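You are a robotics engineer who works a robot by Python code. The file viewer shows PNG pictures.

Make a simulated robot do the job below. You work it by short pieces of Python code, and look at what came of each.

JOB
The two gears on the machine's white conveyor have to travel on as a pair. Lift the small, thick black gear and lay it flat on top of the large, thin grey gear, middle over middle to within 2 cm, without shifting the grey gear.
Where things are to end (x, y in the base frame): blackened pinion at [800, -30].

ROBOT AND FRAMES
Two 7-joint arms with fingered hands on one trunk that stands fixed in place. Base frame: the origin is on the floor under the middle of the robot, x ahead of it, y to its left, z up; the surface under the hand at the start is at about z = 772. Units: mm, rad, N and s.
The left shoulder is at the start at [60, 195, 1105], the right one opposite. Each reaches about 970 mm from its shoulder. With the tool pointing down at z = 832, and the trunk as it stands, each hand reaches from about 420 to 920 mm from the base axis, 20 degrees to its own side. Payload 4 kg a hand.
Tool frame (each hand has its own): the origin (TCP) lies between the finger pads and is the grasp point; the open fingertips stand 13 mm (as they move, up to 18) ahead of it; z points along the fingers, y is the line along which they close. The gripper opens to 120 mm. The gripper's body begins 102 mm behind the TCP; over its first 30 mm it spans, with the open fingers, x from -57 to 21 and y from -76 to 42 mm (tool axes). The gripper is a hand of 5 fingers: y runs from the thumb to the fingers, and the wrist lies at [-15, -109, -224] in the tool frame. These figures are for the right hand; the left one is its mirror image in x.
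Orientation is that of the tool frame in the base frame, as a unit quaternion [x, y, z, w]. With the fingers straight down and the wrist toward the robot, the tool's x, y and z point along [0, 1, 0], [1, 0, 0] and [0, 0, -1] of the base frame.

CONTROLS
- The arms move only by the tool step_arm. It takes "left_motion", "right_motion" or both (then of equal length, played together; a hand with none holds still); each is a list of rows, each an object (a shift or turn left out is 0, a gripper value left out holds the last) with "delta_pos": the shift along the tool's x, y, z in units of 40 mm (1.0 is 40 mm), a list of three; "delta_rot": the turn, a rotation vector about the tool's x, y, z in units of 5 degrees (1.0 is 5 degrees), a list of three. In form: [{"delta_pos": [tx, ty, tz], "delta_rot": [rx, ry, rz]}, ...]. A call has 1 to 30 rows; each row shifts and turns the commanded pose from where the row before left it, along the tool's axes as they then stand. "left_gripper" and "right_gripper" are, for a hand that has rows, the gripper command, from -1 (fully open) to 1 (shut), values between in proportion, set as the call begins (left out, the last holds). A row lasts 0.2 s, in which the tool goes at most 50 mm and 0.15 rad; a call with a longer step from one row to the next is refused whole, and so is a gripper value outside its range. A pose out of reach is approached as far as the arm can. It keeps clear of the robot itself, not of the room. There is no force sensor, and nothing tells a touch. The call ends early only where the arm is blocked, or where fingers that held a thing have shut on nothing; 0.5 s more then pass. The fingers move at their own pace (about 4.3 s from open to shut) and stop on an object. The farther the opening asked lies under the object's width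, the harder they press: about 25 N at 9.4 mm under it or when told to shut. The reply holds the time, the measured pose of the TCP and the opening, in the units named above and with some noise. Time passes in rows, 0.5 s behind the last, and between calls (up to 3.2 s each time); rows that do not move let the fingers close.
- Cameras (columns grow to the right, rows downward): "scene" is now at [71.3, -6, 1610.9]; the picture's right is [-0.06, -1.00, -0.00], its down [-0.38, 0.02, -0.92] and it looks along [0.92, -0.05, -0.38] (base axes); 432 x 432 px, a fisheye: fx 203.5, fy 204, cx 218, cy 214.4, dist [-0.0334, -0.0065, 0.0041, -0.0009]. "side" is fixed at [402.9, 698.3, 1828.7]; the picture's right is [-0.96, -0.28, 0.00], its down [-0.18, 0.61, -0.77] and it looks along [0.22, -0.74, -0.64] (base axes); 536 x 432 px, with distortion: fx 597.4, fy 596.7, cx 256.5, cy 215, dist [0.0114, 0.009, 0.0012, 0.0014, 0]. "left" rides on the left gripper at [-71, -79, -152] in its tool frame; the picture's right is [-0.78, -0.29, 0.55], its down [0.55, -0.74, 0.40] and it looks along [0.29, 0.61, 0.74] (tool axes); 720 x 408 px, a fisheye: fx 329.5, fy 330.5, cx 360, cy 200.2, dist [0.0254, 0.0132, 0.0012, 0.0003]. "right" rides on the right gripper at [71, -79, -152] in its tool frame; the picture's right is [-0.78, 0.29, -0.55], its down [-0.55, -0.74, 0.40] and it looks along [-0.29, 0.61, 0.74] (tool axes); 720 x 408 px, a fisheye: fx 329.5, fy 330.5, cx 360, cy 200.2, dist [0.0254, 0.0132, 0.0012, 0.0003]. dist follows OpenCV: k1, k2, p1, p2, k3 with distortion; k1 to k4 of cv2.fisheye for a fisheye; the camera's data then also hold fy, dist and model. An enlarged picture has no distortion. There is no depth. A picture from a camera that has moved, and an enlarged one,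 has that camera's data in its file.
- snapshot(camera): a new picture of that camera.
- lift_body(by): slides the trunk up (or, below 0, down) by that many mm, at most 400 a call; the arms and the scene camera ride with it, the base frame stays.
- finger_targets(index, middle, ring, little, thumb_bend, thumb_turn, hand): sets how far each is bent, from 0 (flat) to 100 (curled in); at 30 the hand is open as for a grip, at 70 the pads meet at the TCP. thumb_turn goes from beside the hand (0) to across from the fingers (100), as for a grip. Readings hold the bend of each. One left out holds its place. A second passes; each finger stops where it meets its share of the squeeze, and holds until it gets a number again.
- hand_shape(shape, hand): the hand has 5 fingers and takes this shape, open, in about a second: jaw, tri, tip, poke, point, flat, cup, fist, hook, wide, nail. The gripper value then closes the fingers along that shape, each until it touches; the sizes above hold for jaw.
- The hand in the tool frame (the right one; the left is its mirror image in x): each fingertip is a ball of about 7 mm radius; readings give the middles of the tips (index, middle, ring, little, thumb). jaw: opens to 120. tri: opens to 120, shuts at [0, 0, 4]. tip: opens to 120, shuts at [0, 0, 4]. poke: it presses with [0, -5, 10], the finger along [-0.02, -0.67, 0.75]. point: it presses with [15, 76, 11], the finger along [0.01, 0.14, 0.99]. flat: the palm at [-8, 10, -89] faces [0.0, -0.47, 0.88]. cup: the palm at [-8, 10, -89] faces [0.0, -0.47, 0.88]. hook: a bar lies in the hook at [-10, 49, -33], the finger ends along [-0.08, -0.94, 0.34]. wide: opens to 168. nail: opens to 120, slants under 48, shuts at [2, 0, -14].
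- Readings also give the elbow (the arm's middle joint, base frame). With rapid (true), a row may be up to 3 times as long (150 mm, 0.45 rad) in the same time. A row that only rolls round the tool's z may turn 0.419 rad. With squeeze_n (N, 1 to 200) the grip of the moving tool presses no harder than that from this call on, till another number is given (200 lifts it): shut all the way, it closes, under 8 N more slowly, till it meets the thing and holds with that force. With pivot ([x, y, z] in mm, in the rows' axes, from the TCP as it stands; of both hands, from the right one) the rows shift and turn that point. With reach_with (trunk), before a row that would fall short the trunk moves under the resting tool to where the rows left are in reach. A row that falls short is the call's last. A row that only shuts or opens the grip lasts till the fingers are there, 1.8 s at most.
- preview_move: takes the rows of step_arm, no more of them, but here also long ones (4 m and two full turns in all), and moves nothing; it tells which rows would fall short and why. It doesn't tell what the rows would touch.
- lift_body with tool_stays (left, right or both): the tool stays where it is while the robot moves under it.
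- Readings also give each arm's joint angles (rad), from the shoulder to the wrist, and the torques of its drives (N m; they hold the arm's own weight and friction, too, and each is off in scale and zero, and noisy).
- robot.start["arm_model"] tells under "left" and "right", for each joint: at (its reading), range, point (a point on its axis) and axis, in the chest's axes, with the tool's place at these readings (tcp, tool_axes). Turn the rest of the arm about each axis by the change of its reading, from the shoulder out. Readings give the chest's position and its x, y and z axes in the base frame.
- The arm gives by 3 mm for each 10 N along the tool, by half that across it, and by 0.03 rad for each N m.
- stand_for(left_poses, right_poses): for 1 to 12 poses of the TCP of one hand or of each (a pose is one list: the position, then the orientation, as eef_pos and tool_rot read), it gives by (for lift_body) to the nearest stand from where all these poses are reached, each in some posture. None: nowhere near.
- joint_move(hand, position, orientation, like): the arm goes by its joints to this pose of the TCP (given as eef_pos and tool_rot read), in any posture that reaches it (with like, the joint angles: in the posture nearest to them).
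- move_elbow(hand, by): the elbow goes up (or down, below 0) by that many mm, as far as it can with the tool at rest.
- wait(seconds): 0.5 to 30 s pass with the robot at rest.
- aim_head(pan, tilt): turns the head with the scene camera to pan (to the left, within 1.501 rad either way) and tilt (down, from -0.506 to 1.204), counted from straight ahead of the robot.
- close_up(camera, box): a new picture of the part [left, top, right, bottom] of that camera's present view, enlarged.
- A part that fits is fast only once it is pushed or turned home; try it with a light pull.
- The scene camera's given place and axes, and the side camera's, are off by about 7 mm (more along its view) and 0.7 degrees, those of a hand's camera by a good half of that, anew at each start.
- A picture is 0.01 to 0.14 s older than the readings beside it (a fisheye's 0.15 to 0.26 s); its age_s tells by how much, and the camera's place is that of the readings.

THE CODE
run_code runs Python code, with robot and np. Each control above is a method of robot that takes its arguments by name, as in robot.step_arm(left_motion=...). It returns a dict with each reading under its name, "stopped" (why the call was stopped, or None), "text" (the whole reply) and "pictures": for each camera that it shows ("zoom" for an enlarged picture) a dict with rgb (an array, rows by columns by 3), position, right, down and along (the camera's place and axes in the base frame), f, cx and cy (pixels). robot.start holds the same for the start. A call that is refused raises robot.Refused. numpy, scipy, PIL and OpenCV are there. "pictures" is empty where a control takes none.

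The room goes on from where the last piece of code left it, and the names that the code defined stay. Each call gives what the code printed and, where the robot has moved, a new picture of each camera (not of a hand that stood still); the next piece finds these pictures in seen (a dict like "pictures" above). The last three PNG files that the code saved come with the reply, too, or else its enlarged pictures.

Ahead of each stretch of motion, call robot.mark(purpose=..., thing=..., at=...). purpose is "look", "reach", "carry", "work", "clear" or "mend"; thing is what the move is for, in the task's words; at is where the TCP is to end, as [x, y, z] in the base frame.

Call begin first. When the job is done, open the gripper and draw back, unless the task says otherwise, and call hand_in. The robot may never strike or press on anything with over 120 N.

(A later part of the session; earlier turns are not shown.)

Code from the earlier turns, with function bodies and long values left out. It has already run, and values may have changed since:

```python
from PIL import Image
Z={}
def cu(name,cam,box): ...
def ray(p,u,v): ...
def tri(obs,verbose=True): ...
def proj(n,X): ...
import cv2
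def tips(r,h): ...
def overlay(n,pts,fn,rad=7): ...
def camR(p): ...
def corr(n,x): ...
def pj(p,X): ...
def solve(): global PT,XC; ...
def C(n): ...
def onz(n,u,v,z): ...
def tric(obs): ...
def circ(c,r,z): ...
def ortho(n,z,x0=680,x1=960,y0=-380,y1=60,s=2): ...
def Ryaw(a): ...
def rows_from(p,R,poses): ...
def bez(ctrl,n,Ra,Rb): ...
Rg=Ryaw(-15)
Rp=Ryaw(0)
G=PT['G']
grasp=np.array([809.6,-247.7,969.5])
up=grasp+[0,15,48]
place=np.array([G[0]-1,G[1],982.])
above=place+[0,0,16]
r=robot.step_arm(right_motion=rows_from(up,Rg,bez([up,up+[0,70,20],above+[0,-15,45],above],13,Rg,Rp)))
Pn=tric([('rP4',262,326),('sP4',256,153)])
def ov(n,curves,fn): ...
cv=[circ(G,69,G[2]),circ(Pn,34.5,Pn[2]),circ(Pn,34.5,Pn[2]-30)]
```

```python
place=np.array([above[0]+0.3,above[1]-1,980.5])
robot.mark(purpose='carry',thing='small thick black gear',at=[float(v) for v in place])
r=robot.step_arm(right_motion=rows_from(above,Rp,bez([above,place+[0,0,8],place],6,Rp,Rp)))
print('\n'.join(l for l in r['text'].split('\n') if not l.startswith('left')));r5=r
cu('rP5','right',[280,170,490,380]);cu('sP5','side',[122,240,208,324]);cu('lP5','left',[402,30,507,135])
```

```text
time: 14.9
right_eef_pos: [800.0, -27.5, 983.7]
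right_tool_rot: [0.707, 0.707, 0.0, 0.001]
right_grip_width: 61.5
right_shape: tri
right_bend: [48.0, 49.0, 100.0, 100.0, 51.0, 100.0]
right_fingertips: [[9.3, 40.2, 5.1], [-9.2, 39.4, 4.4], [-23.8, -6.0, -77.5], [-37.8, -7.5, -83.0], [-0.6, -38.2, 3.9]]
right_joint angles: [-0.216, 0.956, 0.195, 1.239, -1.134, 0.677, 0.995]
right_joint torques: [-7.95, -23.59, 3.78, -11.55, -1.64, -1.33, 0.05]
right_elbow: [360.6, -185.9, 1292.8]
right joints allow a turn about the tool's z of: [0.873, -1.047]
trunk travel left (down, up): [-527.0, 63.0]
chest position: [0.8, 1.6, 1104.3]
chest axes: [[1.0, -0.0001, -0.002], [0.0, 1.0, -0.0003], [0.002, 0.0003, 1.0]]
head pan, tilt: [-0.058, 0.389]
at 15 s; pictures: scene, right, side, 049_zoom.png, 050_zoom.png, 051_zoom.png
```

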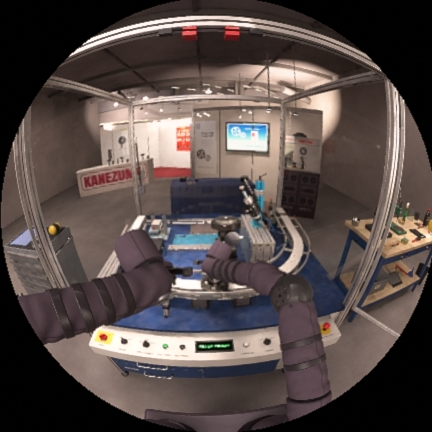

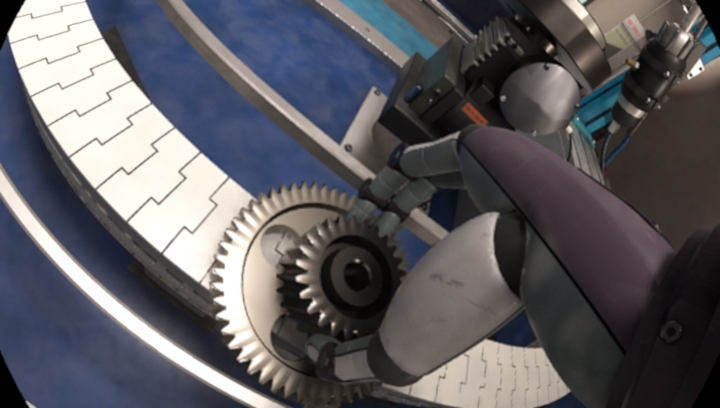

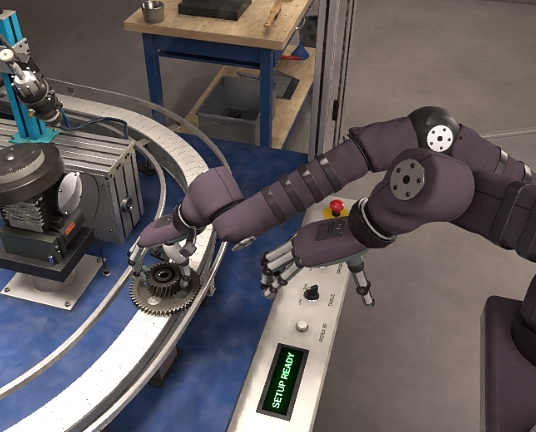

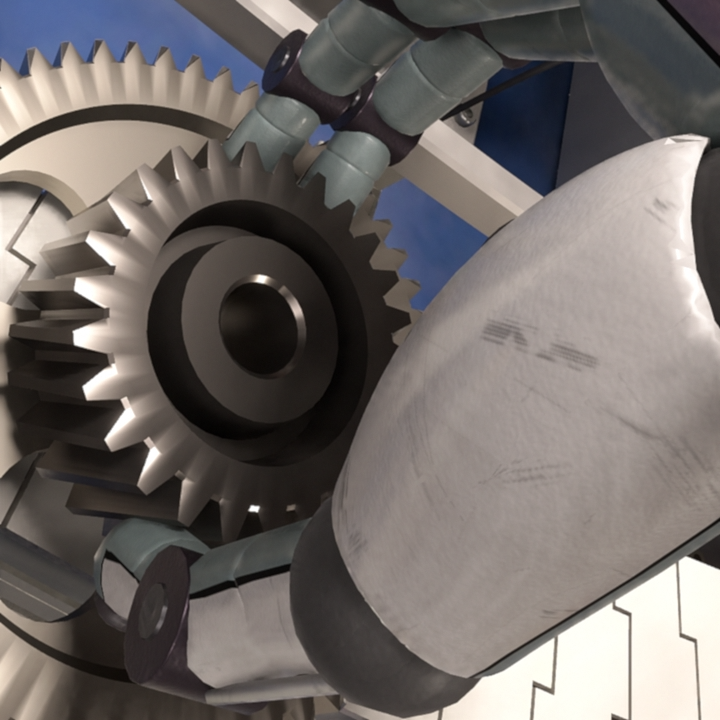

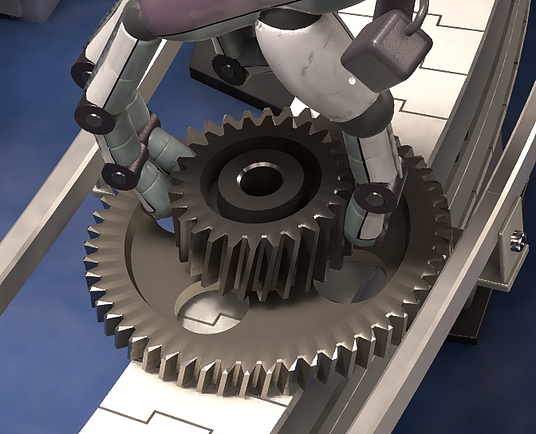

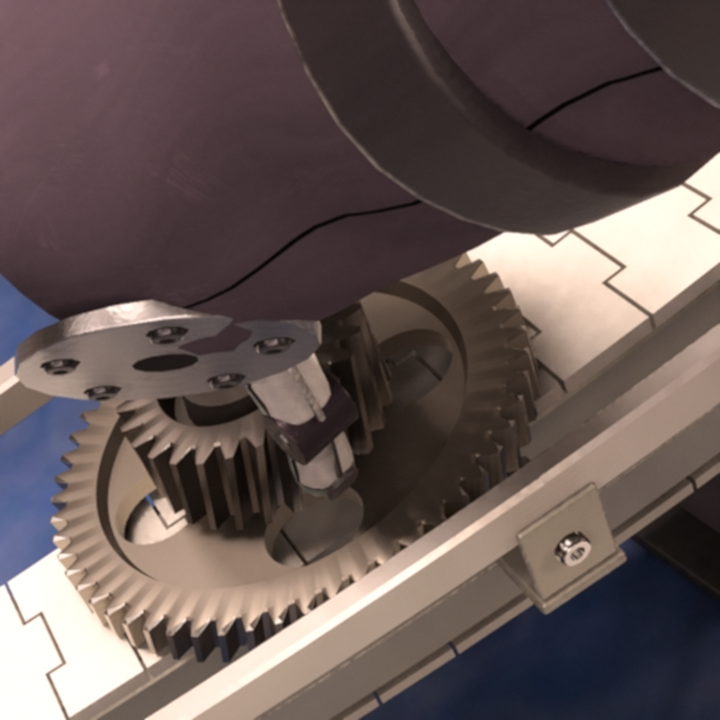

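```python
end=place+[-150,-170,170]
robot.mark(purpose='clear',thing='small thick black gear',at=[float(v) for v in end])
r=robot.step_arm(right_motion=[{}],right_gripper=-0.55)
print(r['right_grip_width'],r['right_eef_pos'],r['right_fingertips'])
if r['right_grip_width']>84:
    r=robot.step_arm(right_motion=rows_from(place,Rp,bez([place,place+[0,0,110],place+[0,0,150],end],14,Rp,Rp)),right_gripper=-1)
print('\n'.join(l for l in r['text'].split('\n') if not l.startswith('left')));r6=r
cu('sG6','side',[122,252,208,324]);cu('lG6','left',[402,45,494,135]);cu('c6','scene',[190,245,280,315])
```

```text
94.9 [800.1, -27.2, 981.1] [[8.7, 54.5, 4.9], [-9.2, 54.6, 5.1], [-23.7, -9.2, -65.9], [-36.8, -11.1, -72.8], [0.1, -55.0, 4.0]]
time: 19.6
right_eef_pos: [649.6, -196.1, 1151.8]
right_tool_rot: [0.707, 0.707, 0.001, 0.0]
right_grip_width: 118.6
right_shape: tri
right_bend: [30.0, 30.0, 95.0, 96.0, 31.0, 97.0]
right_fingertips: [[9.5, 66.3, 5.0], [-8.4, 66.0, 4.6], [-23.7, -9.2, -65.9], [-37.9, -10.1, -72.8], [0.1, -66.3, 1.6]]
right_joint angles: [0.0, 0.26, 0.3, 1.749, -0.838, 0.721, 0.679]
right_joint torques: [-5.35, -14.51, 3.66, -11.75, -1.52, -1.09, -0.05]
right_elbow: [185.4, -296.4, 1419.0]
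right joints allow a turn about the tool's z of: [2.094, -1.92]
trunk travel left (down, up): [-527.0, 63.0]
chest position: [1.6, -1.3, 1105.7]
chest axes: [[1.0, 0.0, -0.0014], [0.0, 1.0, 0.0001], [0.0014, -0.0001, 1.0]]
head pan, tilt: [-0.058, 0.389]
at 20 s; pictures: scene, right, side, 055_zoom.png, 056_zoom.png, 057_zoom.png
```

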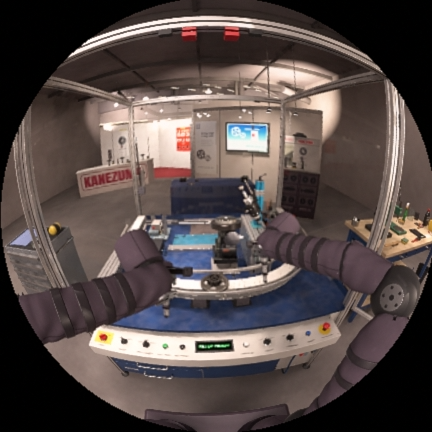

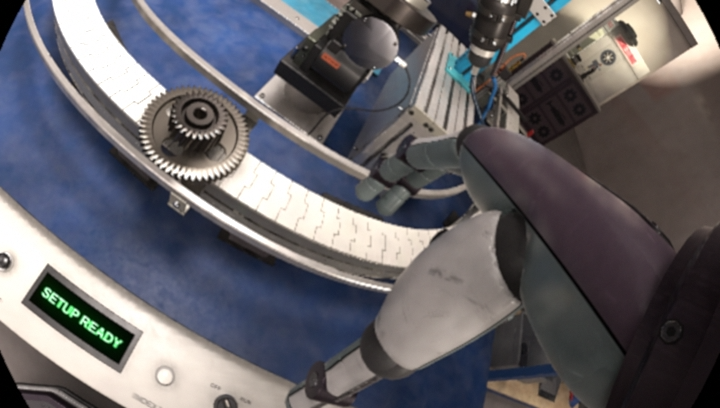

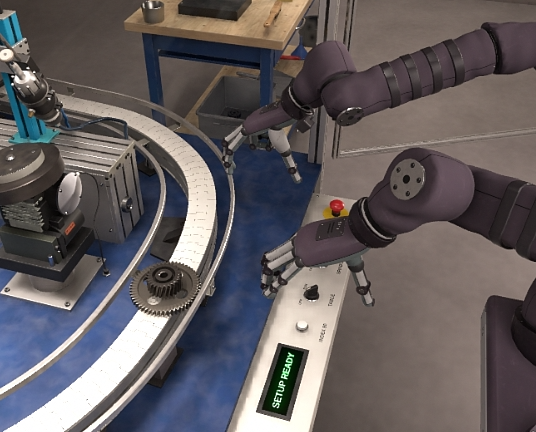

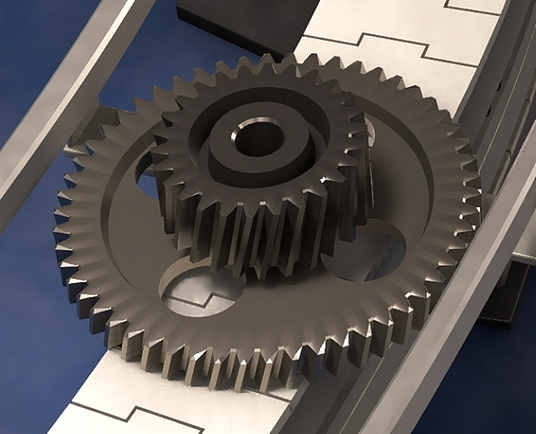

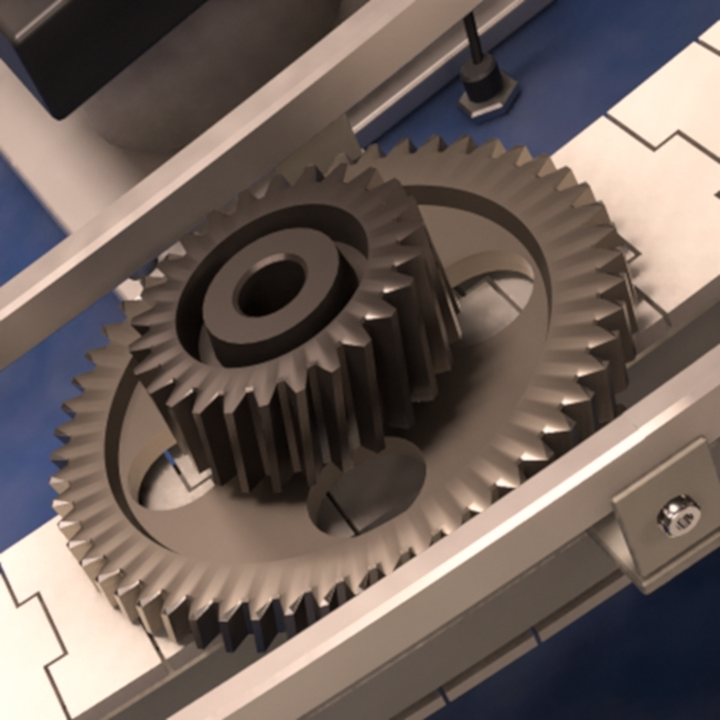

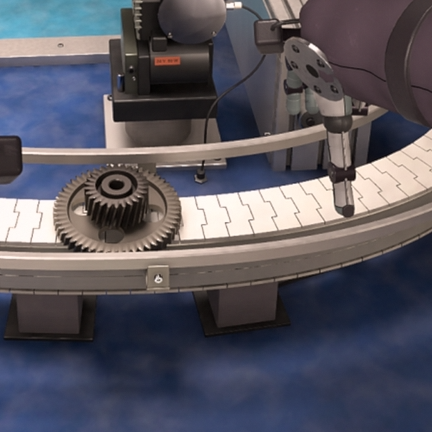

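```python
Pf=tric([('sG6',258.5,137),('lG6',270,284),('c6',116.5,184.5)]);print(Pf-G)
a=Z['sG']['rgb'].astype(np.float32).mean(2)[300:400,70:420];b=Z['sG6']['rgb'].astype(np.float32).mean(2)[300:400,70:420]
print('grey gear shift px',cv2.phaseCorrelate(a,b))
ov('lG6',[circ(Pf,34.5,Pf[2])],'a.png');ov('sG6',[circ(Pf,34.5,Pf[2])],'b.png')
```

```text
[801.  -27.3 995. ] [np.float64(0.4), np.float64(1.3), np.float64(0.9)]
[-0.20369263 -0.26500879 30.00525597]
grey gear shift px ((-0.004585292013331355, -0.008159820586087108), 0.9855102171897888)
at 20 s; pictures: a.png, b.png
```

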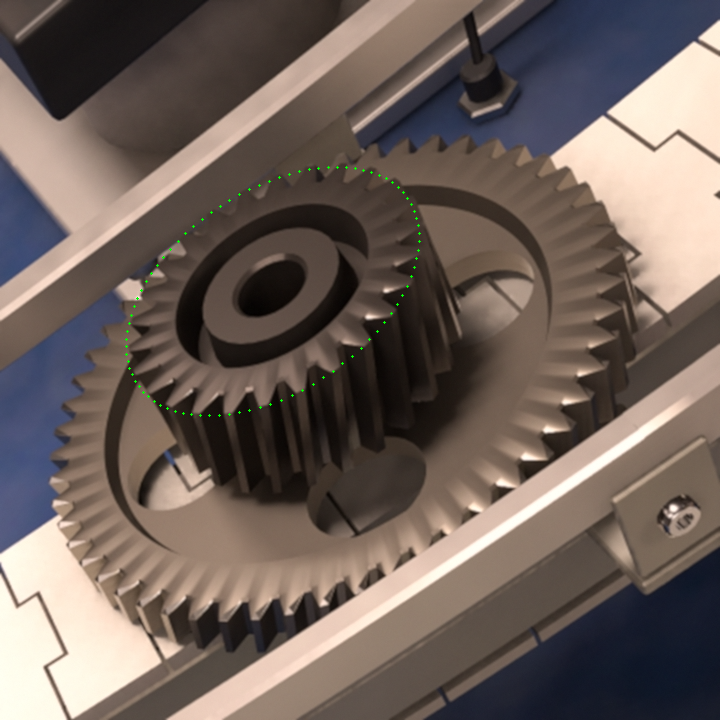

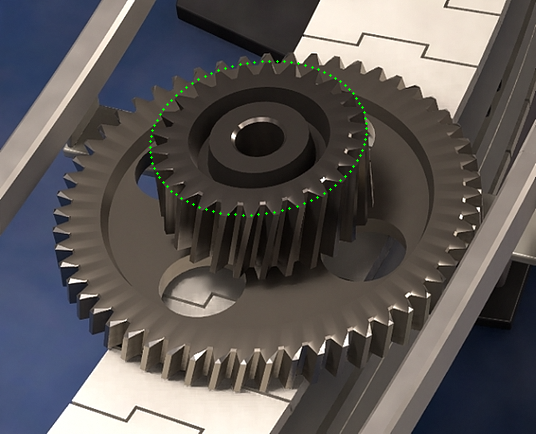

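Request:
hand_in()

```text
Handed in.
```

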